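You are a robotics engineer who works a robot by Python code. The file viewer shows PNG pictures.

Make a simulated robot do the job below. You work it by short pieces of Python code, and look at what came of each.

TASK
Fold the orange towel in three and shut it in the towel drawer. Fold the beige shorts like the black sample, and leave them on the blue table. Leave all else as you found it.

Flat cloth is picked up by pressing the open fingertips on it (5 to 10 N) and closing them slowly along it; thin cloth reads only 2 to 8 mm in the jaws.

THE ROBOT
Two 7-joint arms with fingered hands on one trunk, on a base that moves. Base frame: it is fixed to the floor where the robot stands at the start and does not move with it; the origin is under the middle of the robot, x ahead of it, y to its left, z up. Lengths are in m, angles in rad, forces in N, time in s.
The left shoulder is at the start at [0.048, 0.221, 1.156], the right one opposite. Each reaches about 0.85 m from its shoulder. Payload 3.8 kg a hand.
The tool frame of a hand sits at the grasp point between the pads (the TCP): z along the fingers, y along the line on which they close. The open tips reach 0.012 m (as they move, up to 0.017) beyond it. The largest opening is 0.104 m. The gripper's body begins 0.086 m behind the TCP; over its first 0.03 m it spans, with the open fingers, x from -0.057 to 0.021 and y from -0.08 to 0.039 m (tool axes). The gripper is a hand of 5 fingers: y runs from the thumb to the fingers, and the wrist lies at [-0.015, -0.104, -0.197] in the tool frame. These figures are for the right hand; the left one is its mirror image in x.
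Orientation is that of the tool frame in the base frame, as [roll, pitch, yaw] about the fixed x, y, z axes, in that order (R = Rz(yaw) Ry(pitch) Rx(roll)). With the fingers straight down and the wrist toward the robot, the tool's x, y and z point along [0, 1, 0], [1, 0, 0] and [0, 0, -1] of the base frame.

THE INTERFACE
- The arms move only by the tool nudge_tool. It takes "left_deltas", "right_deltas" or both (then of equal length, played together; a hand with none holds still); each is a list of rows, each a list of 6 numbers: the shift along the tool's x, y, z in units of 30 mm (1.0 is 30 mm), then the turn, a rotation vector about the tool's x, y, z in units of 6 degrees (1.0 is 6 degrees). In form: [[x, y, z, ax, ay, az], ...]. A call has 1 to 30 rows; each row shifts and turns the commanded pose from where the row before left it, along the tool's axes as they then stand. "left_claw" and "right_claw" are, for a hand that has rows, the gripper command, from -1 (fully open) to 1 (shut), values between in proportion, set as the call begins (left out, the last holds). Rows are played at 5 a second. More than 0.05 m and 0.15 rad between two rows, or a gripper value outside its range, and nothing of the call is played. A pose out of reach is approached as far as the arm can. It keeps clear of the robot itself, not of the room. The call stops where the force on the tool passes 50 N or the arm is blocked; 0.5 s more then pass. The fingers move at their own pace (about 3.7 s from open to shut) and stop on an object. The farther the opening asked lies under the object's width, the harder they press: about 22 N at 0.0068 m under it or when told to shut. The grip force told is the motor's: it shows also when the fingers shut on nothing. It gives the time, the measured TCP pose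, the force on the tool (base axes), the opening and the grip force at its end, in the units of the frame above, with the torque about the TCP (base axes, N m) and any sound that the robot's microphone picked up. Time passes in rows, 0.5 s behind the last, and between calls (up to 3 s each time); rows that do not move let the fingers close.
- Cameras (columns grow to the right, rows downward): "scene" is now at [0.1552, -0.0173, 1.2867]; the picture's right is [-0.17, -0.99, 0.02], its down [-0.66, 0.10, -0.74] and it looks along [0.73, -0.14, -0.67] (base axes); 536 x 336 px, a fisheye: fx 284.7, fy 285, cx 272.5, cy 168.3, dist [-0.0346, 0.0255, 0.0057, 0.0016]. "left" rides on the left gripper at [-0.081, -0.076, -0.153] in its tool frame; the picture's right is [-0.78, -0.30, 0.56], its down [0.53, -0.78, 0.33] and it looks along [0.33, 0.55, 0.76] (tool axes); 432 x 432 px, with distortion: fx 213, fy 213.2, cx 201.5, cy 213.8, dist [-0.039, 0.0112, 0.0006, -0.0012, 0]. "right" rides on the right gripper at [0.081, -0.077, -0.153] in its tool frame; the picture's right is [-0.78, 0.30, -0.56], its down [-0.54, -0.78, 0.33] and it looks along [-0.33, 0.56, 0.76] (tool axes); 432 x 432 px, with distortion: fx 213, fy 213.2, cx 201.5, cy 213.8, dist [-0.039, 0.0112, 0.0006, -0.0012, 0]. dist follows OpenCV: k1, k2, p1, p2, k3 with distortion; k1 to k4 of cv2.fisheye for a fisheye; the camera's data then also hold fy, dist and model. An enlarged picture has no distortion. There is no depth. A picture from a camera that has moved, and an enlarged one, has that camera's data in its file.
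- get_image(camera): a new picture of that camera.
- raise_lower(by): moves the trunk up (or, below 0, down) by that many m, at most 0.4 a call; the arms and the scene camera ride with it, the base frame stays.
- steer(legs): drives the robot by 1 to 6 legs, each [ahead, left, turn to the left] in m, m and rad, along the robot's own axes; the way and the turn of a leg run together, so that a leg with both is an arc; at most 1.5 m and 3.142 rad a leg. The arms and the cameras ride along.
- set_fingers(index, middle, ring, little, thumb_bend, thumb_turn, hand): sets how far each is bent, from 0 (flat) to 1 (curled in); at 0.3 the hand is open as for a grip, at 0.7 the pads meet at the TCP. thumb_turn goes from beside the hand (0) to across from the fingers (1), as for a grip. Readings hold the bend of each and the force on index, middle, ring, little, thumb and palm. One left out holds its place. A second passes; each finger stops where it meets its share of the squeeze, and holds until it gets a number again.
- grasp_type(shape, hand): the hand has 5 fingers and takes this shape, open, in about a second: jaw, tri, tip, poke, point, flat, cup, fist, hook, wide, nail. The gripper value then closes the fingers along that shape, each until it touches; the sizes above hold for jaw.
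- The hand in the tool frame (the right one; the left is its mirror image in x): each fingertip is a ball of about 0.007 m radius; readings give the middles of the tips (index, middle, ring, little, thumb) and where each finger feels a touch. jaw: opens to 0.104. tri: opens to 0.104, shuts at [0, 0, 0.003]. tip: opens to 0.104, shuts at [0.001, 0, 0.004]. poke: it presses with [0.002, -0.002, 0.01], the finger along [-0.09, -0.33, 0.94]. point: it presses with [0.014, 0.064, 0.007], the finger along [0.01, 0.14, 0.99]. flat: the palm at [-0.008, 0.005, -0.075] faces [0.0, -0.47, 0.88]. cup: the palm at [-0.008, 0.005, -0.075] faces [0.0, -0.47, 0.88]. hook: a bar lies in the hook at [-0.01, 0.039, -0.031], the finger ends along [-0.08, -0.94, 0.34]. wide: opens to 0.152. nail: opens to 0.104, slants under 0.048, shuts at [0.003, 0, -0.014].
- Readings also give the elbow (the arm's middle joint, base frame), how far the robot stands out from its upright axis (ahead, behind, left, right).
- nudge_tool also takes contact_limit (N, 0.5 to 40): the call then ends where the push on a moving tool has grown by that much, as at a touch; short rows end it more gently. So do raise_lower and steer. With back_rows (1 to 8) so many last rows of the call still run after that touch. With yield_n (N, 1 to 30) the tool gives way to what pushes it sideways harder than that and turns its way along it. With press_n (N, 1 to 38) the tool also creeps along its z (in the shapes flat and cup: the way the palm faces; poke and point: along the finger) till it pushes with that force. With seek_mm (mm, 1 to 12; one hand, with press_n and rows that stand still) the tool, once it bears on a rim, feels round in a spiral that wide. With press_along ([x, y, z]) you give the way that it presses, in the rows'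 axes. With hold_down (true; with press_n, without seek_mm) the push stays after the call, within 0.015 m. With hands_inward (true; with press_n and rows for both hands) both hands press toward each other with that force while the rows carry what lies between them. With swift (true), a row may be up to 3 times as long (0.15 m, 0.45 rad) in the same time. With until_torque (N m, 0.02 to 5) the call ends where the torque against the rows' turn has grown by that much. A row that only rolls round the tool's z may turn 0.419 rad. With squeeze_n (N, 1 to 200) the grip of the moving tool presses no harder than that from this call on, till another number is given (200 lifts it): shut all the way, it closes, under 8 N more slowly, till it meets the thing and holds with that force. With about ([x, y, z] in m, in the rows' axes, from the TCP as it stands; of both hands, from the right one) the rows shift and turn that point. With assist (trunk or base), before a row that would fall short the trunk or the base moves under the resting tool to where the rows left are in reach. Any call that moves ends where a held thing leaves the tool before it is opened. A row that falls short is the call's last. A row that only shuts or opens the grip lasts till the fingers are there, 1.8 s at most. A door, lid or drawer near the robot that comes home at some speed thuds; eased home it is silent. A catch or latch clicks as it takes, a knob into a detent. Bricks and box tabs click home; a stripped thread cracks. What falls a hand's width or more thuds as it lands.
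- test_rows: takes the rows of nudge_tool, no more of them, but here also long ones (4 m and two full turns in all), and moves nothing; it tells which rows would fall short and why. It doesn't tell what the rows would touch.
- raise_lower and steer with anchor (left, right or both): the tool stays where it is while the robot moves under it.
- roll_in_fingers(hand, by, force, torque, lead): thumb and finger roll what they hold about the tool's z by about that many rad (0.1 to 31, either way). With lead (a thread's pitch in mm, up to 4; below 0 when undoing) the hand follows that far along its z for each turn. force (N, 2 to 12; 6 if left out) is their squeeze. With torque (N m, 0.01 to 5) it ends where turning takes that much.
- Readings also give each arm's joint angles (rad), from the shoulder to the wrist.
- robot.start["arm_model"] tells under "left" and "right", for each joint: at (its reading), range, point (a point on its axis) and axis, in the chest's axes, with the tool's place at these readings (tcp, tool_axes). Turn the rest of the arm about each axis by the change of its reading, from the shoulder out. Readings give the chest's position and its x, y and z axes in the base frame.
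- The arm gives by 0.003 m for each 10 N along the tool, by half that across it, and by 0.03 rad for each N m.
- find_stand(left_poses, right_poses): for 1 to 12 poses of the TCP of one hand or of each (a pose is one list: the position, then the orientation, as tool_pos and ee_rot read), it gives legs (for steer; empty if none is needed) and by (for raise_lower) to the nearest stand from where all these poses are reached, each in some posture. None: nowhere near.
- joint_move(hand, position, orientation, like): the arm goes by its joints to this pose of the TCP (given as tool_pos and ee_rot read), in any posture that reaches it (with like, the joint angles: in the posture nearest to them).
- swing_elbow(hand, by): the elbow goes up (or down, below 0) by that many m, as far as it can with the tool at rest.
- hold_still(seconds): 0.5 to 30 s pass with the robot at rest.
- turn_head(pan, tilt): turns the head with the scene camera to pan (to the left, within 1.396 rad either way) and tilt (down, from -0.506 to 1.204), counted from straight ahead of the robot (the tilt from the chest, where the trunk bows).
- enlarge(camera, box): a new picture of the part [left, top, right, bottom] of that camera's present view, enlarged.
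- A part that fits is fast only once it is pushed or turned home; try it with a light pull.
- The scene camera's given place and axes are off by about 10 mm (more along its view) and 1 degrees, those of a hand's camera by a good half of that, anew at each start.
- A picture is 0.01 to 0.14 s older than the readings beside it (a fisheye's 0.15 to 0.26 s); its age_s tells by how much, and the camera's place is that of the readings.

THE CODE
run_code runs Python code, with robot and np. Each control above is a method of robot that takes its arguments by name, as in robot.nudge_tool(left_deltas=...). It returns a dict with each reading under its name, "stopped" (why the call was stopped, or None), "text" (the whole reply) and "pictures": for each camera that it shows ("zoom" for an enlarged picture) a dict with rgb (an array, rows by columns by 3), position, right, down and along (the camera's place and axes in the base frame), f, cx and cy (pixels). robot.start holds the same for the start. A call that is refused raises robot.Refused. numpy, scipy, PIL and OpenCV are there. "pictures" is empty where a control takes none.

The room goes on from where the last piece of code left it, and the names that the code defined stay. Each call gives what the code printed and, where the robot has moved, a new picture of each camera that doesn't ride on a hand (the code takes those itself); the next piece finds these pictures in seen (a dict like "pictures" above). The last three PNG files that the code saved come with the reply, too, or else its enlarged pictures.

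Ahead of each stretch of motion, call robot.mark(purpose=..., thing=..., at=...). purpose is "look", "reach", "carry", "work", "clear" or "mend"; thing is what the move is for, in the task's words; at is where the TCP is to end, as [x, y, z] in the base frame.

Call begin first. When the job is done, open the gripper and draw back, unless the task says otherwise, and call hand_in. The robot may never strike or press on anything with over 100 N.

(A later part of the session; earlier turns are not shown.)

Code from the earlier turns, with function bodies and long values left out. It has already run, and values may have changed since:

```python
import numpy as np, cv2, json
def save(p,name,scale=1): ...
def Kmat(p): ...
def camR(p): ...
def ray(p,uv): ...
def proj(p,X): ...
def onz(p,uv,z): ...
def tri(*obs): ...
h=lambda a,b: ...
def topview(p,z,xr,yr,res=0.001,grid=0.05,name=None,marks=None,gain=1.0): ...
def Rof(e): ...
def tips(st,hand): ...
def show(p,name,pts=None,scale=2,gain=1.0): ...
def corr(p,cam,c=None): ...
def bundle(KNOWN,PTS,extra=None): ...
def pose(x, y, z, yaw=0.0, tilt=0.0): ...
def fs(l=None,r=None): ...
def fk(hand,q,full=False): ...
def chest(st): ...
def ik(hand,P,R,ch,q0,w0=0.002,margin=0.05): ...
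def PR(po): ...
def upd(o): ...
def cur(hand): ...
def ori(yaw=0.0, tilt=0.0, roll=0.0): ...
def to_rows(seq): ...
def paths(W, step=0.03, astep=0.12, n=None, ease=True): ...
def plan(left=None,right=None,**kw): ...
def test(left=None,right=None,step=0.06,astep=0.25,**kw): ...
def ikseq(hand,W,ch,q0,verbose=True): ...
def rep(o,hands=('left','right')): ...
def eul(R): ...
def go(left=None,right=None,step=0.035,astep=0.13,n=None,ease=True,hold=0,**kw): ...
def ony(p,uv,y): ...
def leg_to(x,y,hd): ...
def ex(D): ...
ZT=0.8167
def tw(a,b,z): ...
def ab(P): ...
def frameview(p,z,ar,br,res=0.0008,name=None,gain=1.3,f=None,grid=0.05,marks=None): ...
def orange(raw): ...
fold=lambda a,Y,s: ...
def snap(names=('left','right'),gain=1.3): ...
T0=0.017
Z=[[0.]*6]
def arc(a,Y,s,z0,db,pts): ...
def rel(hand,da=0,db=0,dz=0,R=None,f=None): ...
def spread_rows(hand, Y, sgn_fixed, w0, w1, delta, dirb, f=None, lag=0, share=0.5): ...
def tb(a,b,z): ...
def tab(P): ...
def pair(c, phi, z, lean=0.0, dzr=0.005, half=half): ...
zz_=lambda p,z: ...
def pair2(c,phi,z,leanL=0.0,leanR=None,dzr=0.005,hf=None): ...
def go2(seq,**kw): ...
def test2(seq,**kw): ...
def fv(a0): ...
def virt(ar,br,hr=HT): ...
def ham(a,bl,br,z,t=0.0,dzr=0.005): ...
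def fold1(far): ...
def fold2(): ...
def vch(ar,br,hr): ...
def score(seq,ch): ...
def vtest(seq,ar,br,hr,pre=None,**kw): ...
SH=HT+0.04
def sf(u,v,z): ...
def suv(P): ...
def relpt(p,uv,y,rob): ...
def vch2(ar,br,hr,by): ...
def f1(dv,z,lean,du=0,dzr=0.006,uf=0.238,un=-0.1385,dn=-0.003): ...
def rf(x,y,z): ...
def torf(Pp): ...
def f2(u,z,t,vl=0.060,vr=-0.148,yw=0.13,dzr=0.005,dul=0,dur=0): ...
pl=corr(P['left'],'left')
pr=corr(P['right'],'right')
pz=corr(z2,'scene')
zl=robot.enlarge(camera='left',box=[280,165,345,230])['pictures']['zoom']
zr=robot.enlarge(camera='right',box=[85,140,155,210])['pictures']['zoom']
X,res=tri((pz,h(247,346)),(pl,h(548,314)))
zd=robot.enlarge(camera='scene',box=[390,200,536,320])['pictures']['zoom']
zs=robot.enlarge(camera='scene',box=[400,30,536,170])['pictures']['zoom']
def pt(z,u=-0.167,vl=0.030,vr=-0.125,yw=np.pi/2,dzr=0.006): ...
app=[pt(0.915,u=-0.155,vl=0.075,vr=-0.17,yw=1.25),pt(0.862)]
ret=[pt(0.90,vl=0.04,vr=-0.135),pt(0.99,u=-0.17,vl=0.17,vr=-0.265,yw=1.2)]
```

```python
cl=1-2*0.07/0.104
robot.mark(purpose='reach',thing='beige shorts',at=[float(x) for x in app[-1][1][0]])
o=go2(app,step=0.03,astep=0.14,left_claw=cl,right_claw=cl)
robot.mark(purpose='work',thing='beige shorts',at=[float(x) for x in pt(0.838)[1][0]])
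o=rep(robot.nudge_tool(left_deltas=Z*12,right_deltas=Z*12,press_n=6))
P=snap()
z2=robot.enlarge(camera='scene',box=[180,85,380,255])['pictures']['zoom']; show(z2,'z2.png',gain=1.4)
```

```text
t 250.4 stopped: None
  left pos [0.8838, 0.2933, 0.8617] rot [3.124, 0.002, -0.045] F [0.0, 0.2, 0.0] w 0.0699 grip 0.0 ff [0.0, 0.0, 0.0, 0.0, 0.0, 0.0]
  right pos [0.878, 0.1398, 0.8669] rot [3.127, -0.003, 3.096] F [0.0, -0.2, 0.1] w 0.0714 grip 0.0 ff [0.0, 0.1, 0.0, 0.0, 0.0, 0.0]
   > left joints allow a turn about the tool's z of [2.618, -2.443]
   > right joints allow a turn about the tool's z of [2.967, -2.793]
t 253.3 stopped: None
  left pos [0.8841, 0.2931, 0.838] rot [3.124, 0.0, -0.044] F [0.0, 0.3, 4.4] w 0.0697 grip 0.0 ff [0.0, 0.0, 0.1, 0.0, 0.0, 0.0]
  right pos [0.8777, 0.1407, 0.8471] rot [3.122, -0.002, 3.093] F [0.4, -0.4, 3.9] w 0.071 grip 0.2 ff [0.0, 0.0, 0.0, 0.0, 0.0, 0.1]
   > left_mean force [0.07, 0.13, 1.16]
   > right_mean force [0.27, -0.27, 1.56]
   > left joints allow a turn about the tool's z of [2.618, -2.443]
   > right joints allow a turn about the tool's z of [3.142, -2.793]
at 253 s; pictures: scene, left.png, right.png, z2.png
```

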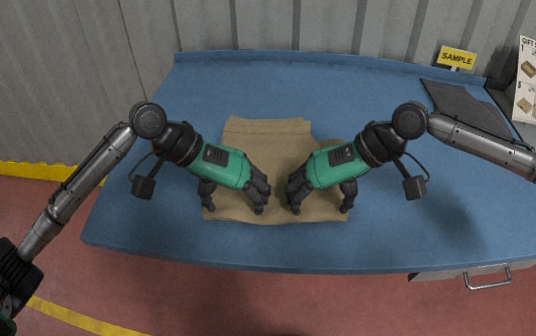

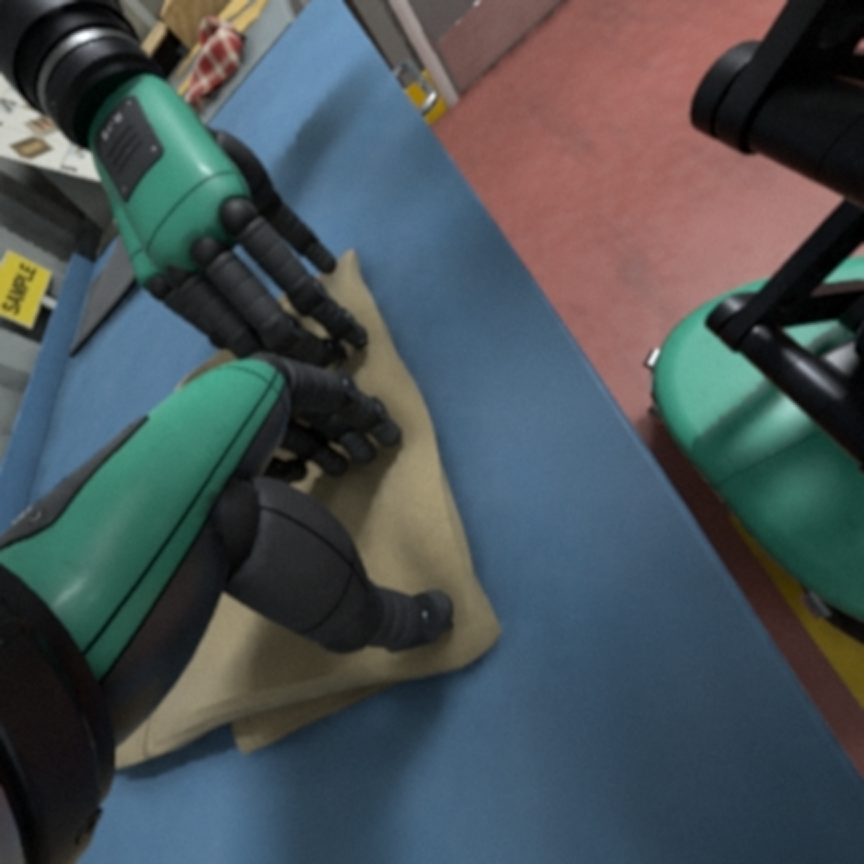

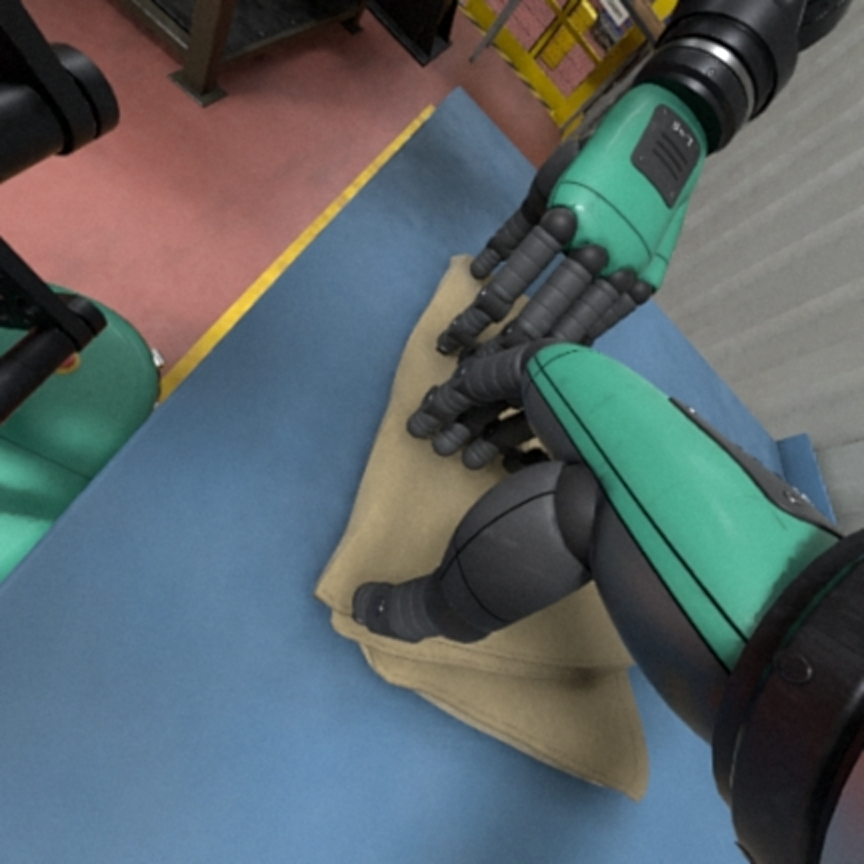

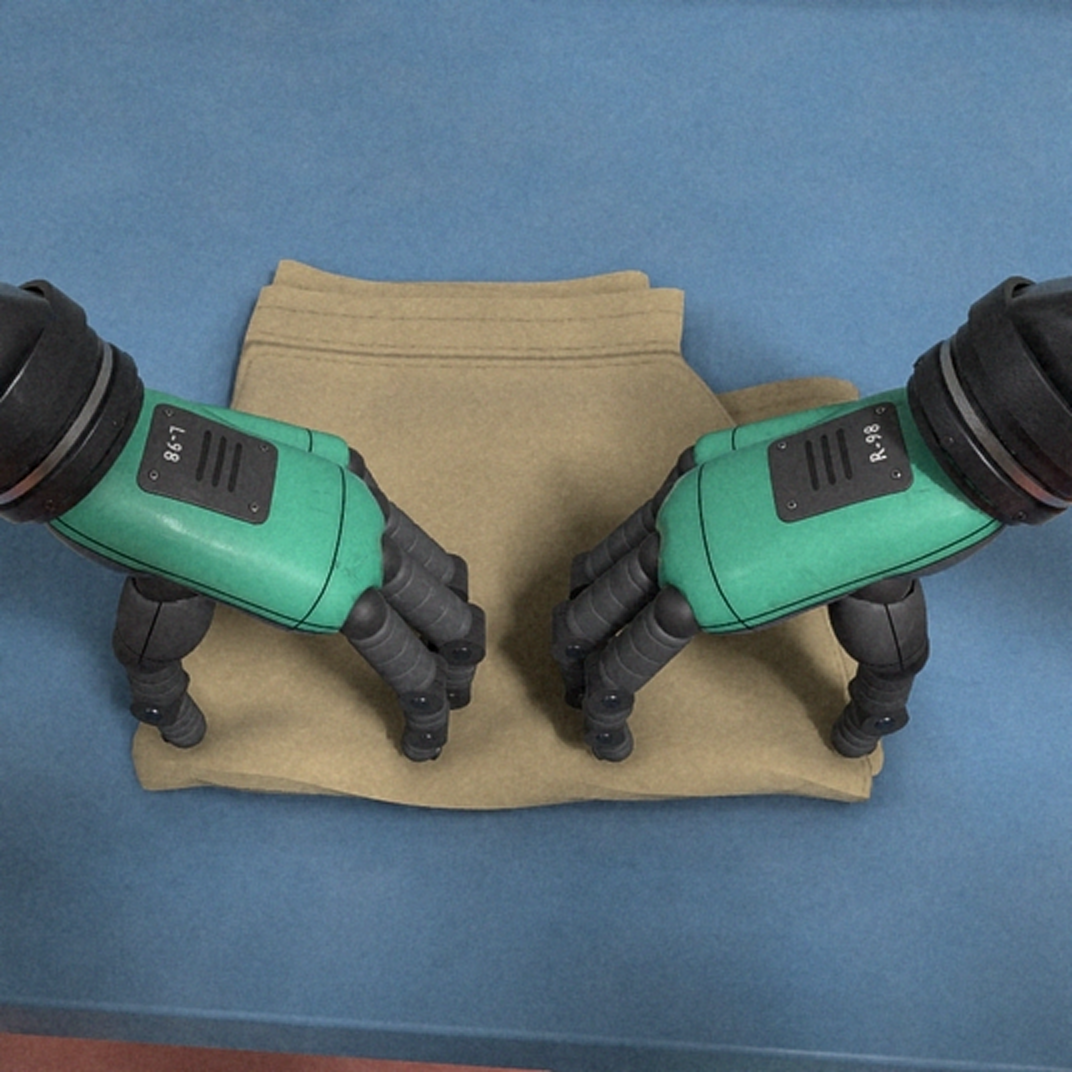

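```python
robot.mark(purpose='clear',thing='beige shorts',at=[float(x) for x in ret[-1][1][0]])
o=go2([pt(0.885,vl=0.032,vr=-0.127)],step=0.02)
o=go2([pt(0.93,vl=0.075,vr=-0.17,yw=1.45),ret[-1]],step=0.03,left_claw=-1,right_claw=-1)
P=snap()
z2=robot.enlarge(camera='scene',box=[180,85,380,255])['pictures']['zoom']; show(z2,'z2.png',gain=1.4)
```

```text
t 254.5 stopped: None
  left pos [0.8838, 0.2967, 0.8837] rot [3.124, 0.0, -0.044] F [0.2, 0.1, -0.2] w 0.0687 grip 0.1 ff [0.0, 0.0, 0.1, 0.1, 0.0, 0.1]
  right pos [0.877, 0.1372, 0.8883] rot [3.128, -0.004, 3.095] F [0.1, -0.2, 0.0] w 0.0727 grip 0.0 ff [0.1, 0.0, 0.1, 0.0, 0.0, 0.0]
   > left joints allow a turn about the tool's z of [2.618, -1.92]
   > right joints allow a turn about the tool's z of [2.967, -2.793]
t 256.4 stopped: None
  left pos [0.8883, 0.4344, 0.9901] rot [3.119, -0.002, 0.323] F [0.3, -0.1, -0.1] w 0.1018 grip 0.0 ff [0.0, 0.1, 0.0, 0.1, 0.1, 0.0]
  right pos [0.8683, 0.0002, 0.997] rot [3.122, 0.001, 2.727] F [0.2, 0.2, -0.3] w 0.0972 grip 0.0 ff [0.0, 0.1, 0.1, 0.1, 0.0, 0.0]
   > left joints allow a turn about the tool's z of [2.793, -3.316]
   > right joints allow a turn about the tool's z of [3.316, -2.793]
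at 258 s; pictures: scene, left.png, right.png, z2.png
```

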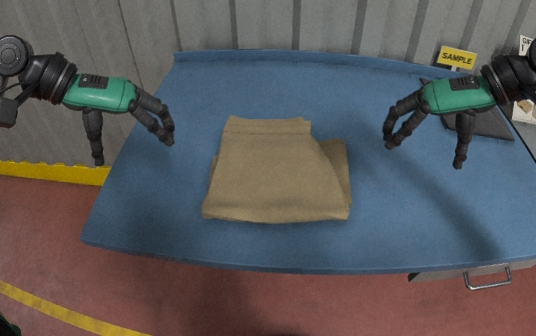

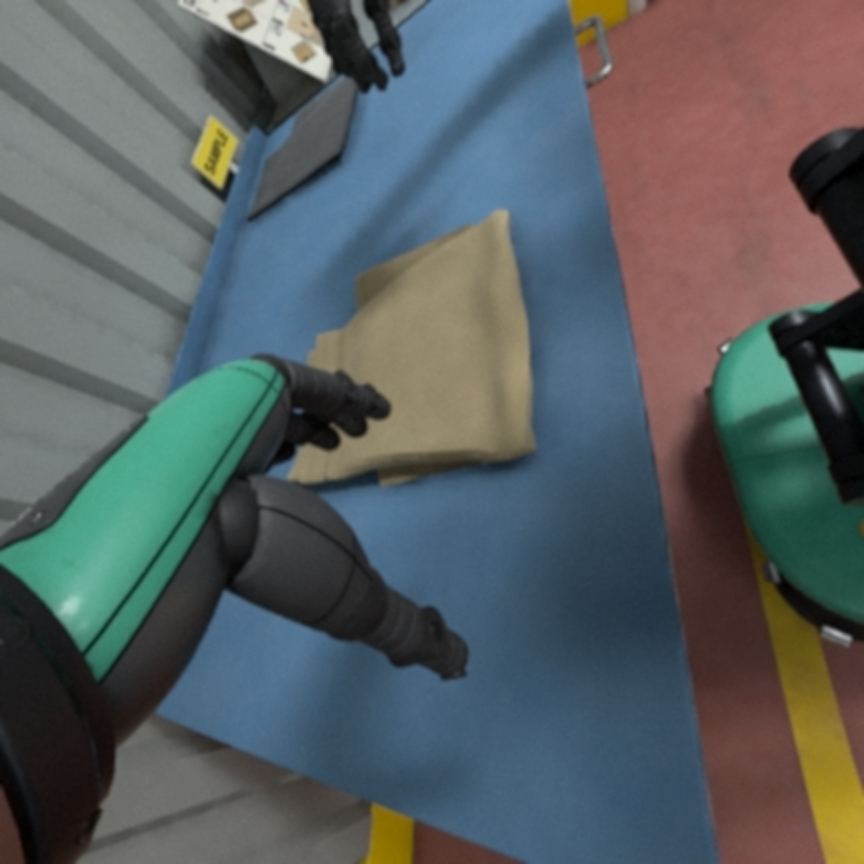

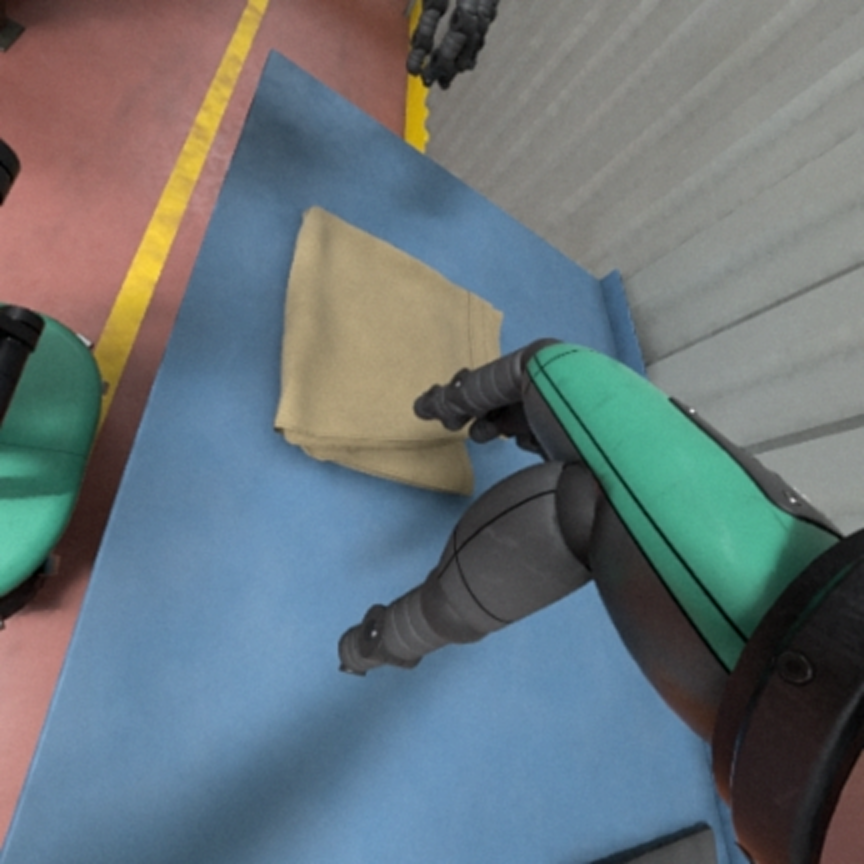

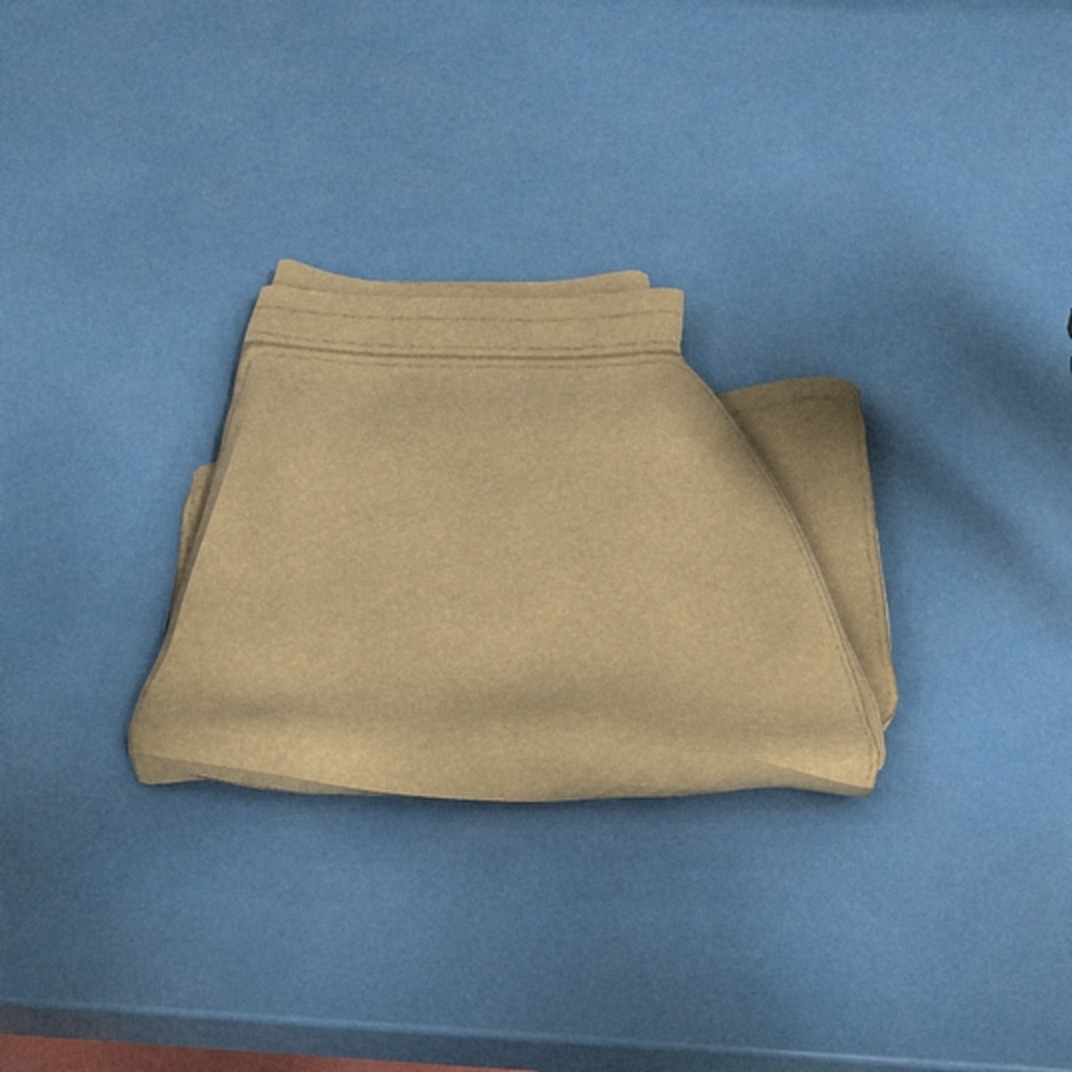

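```python
pl=corr(P['left'],'left'); pr=corr(P['right'],'right'); pz=corr(z2,'scene')
for nm,a_,pp,b_ in (('fold R',(872,792),pr,(276,429)),('fold L',(141,783),pl,(536,448)),('leg corner',(859,389),pr,(473,495)),('waist L',(281,260),pl,(290,480))):
    X,res=tri((pz,h(*a_)),(pp,h(*b_))); print(nm,res,suv(X),tab(X),round(X[2]-ZT,4))
_=frameview(pz,ZT+0.015,(-0.25,0.17),(-0.28,0.20),res=0.0006,name='fs.png',f=sf,gain=1.5)
```

```text
fold R [0.0005 0.0005] [-0.186  -0.1723] [0.098  0.3749] 0.0164
fold L [0.0004 0.0004] [-0.1835  0.085 ] [0.0903 0.6321] 0.0079
leg corner [0.0015 0.0015] [ 0.0152 -0.1978] [0.3001 0.3575] 0.0195
waist L [0.0014 0.0014] [0.102  0.0677] [0.3762 0.6262] 0.014
at 258 s; pictures: fs.png
```

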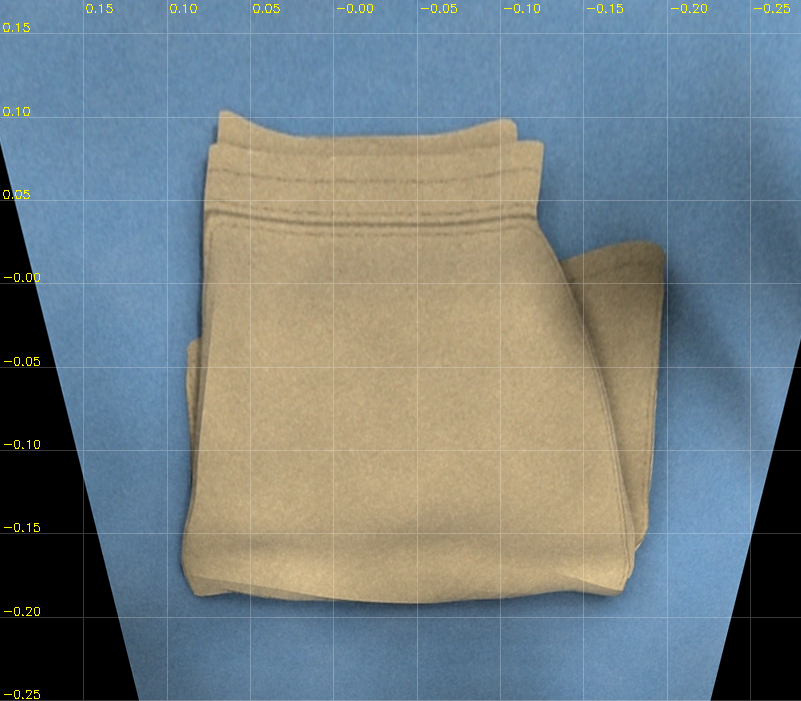

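Request:
hand_in()

```text
Handed in.
```

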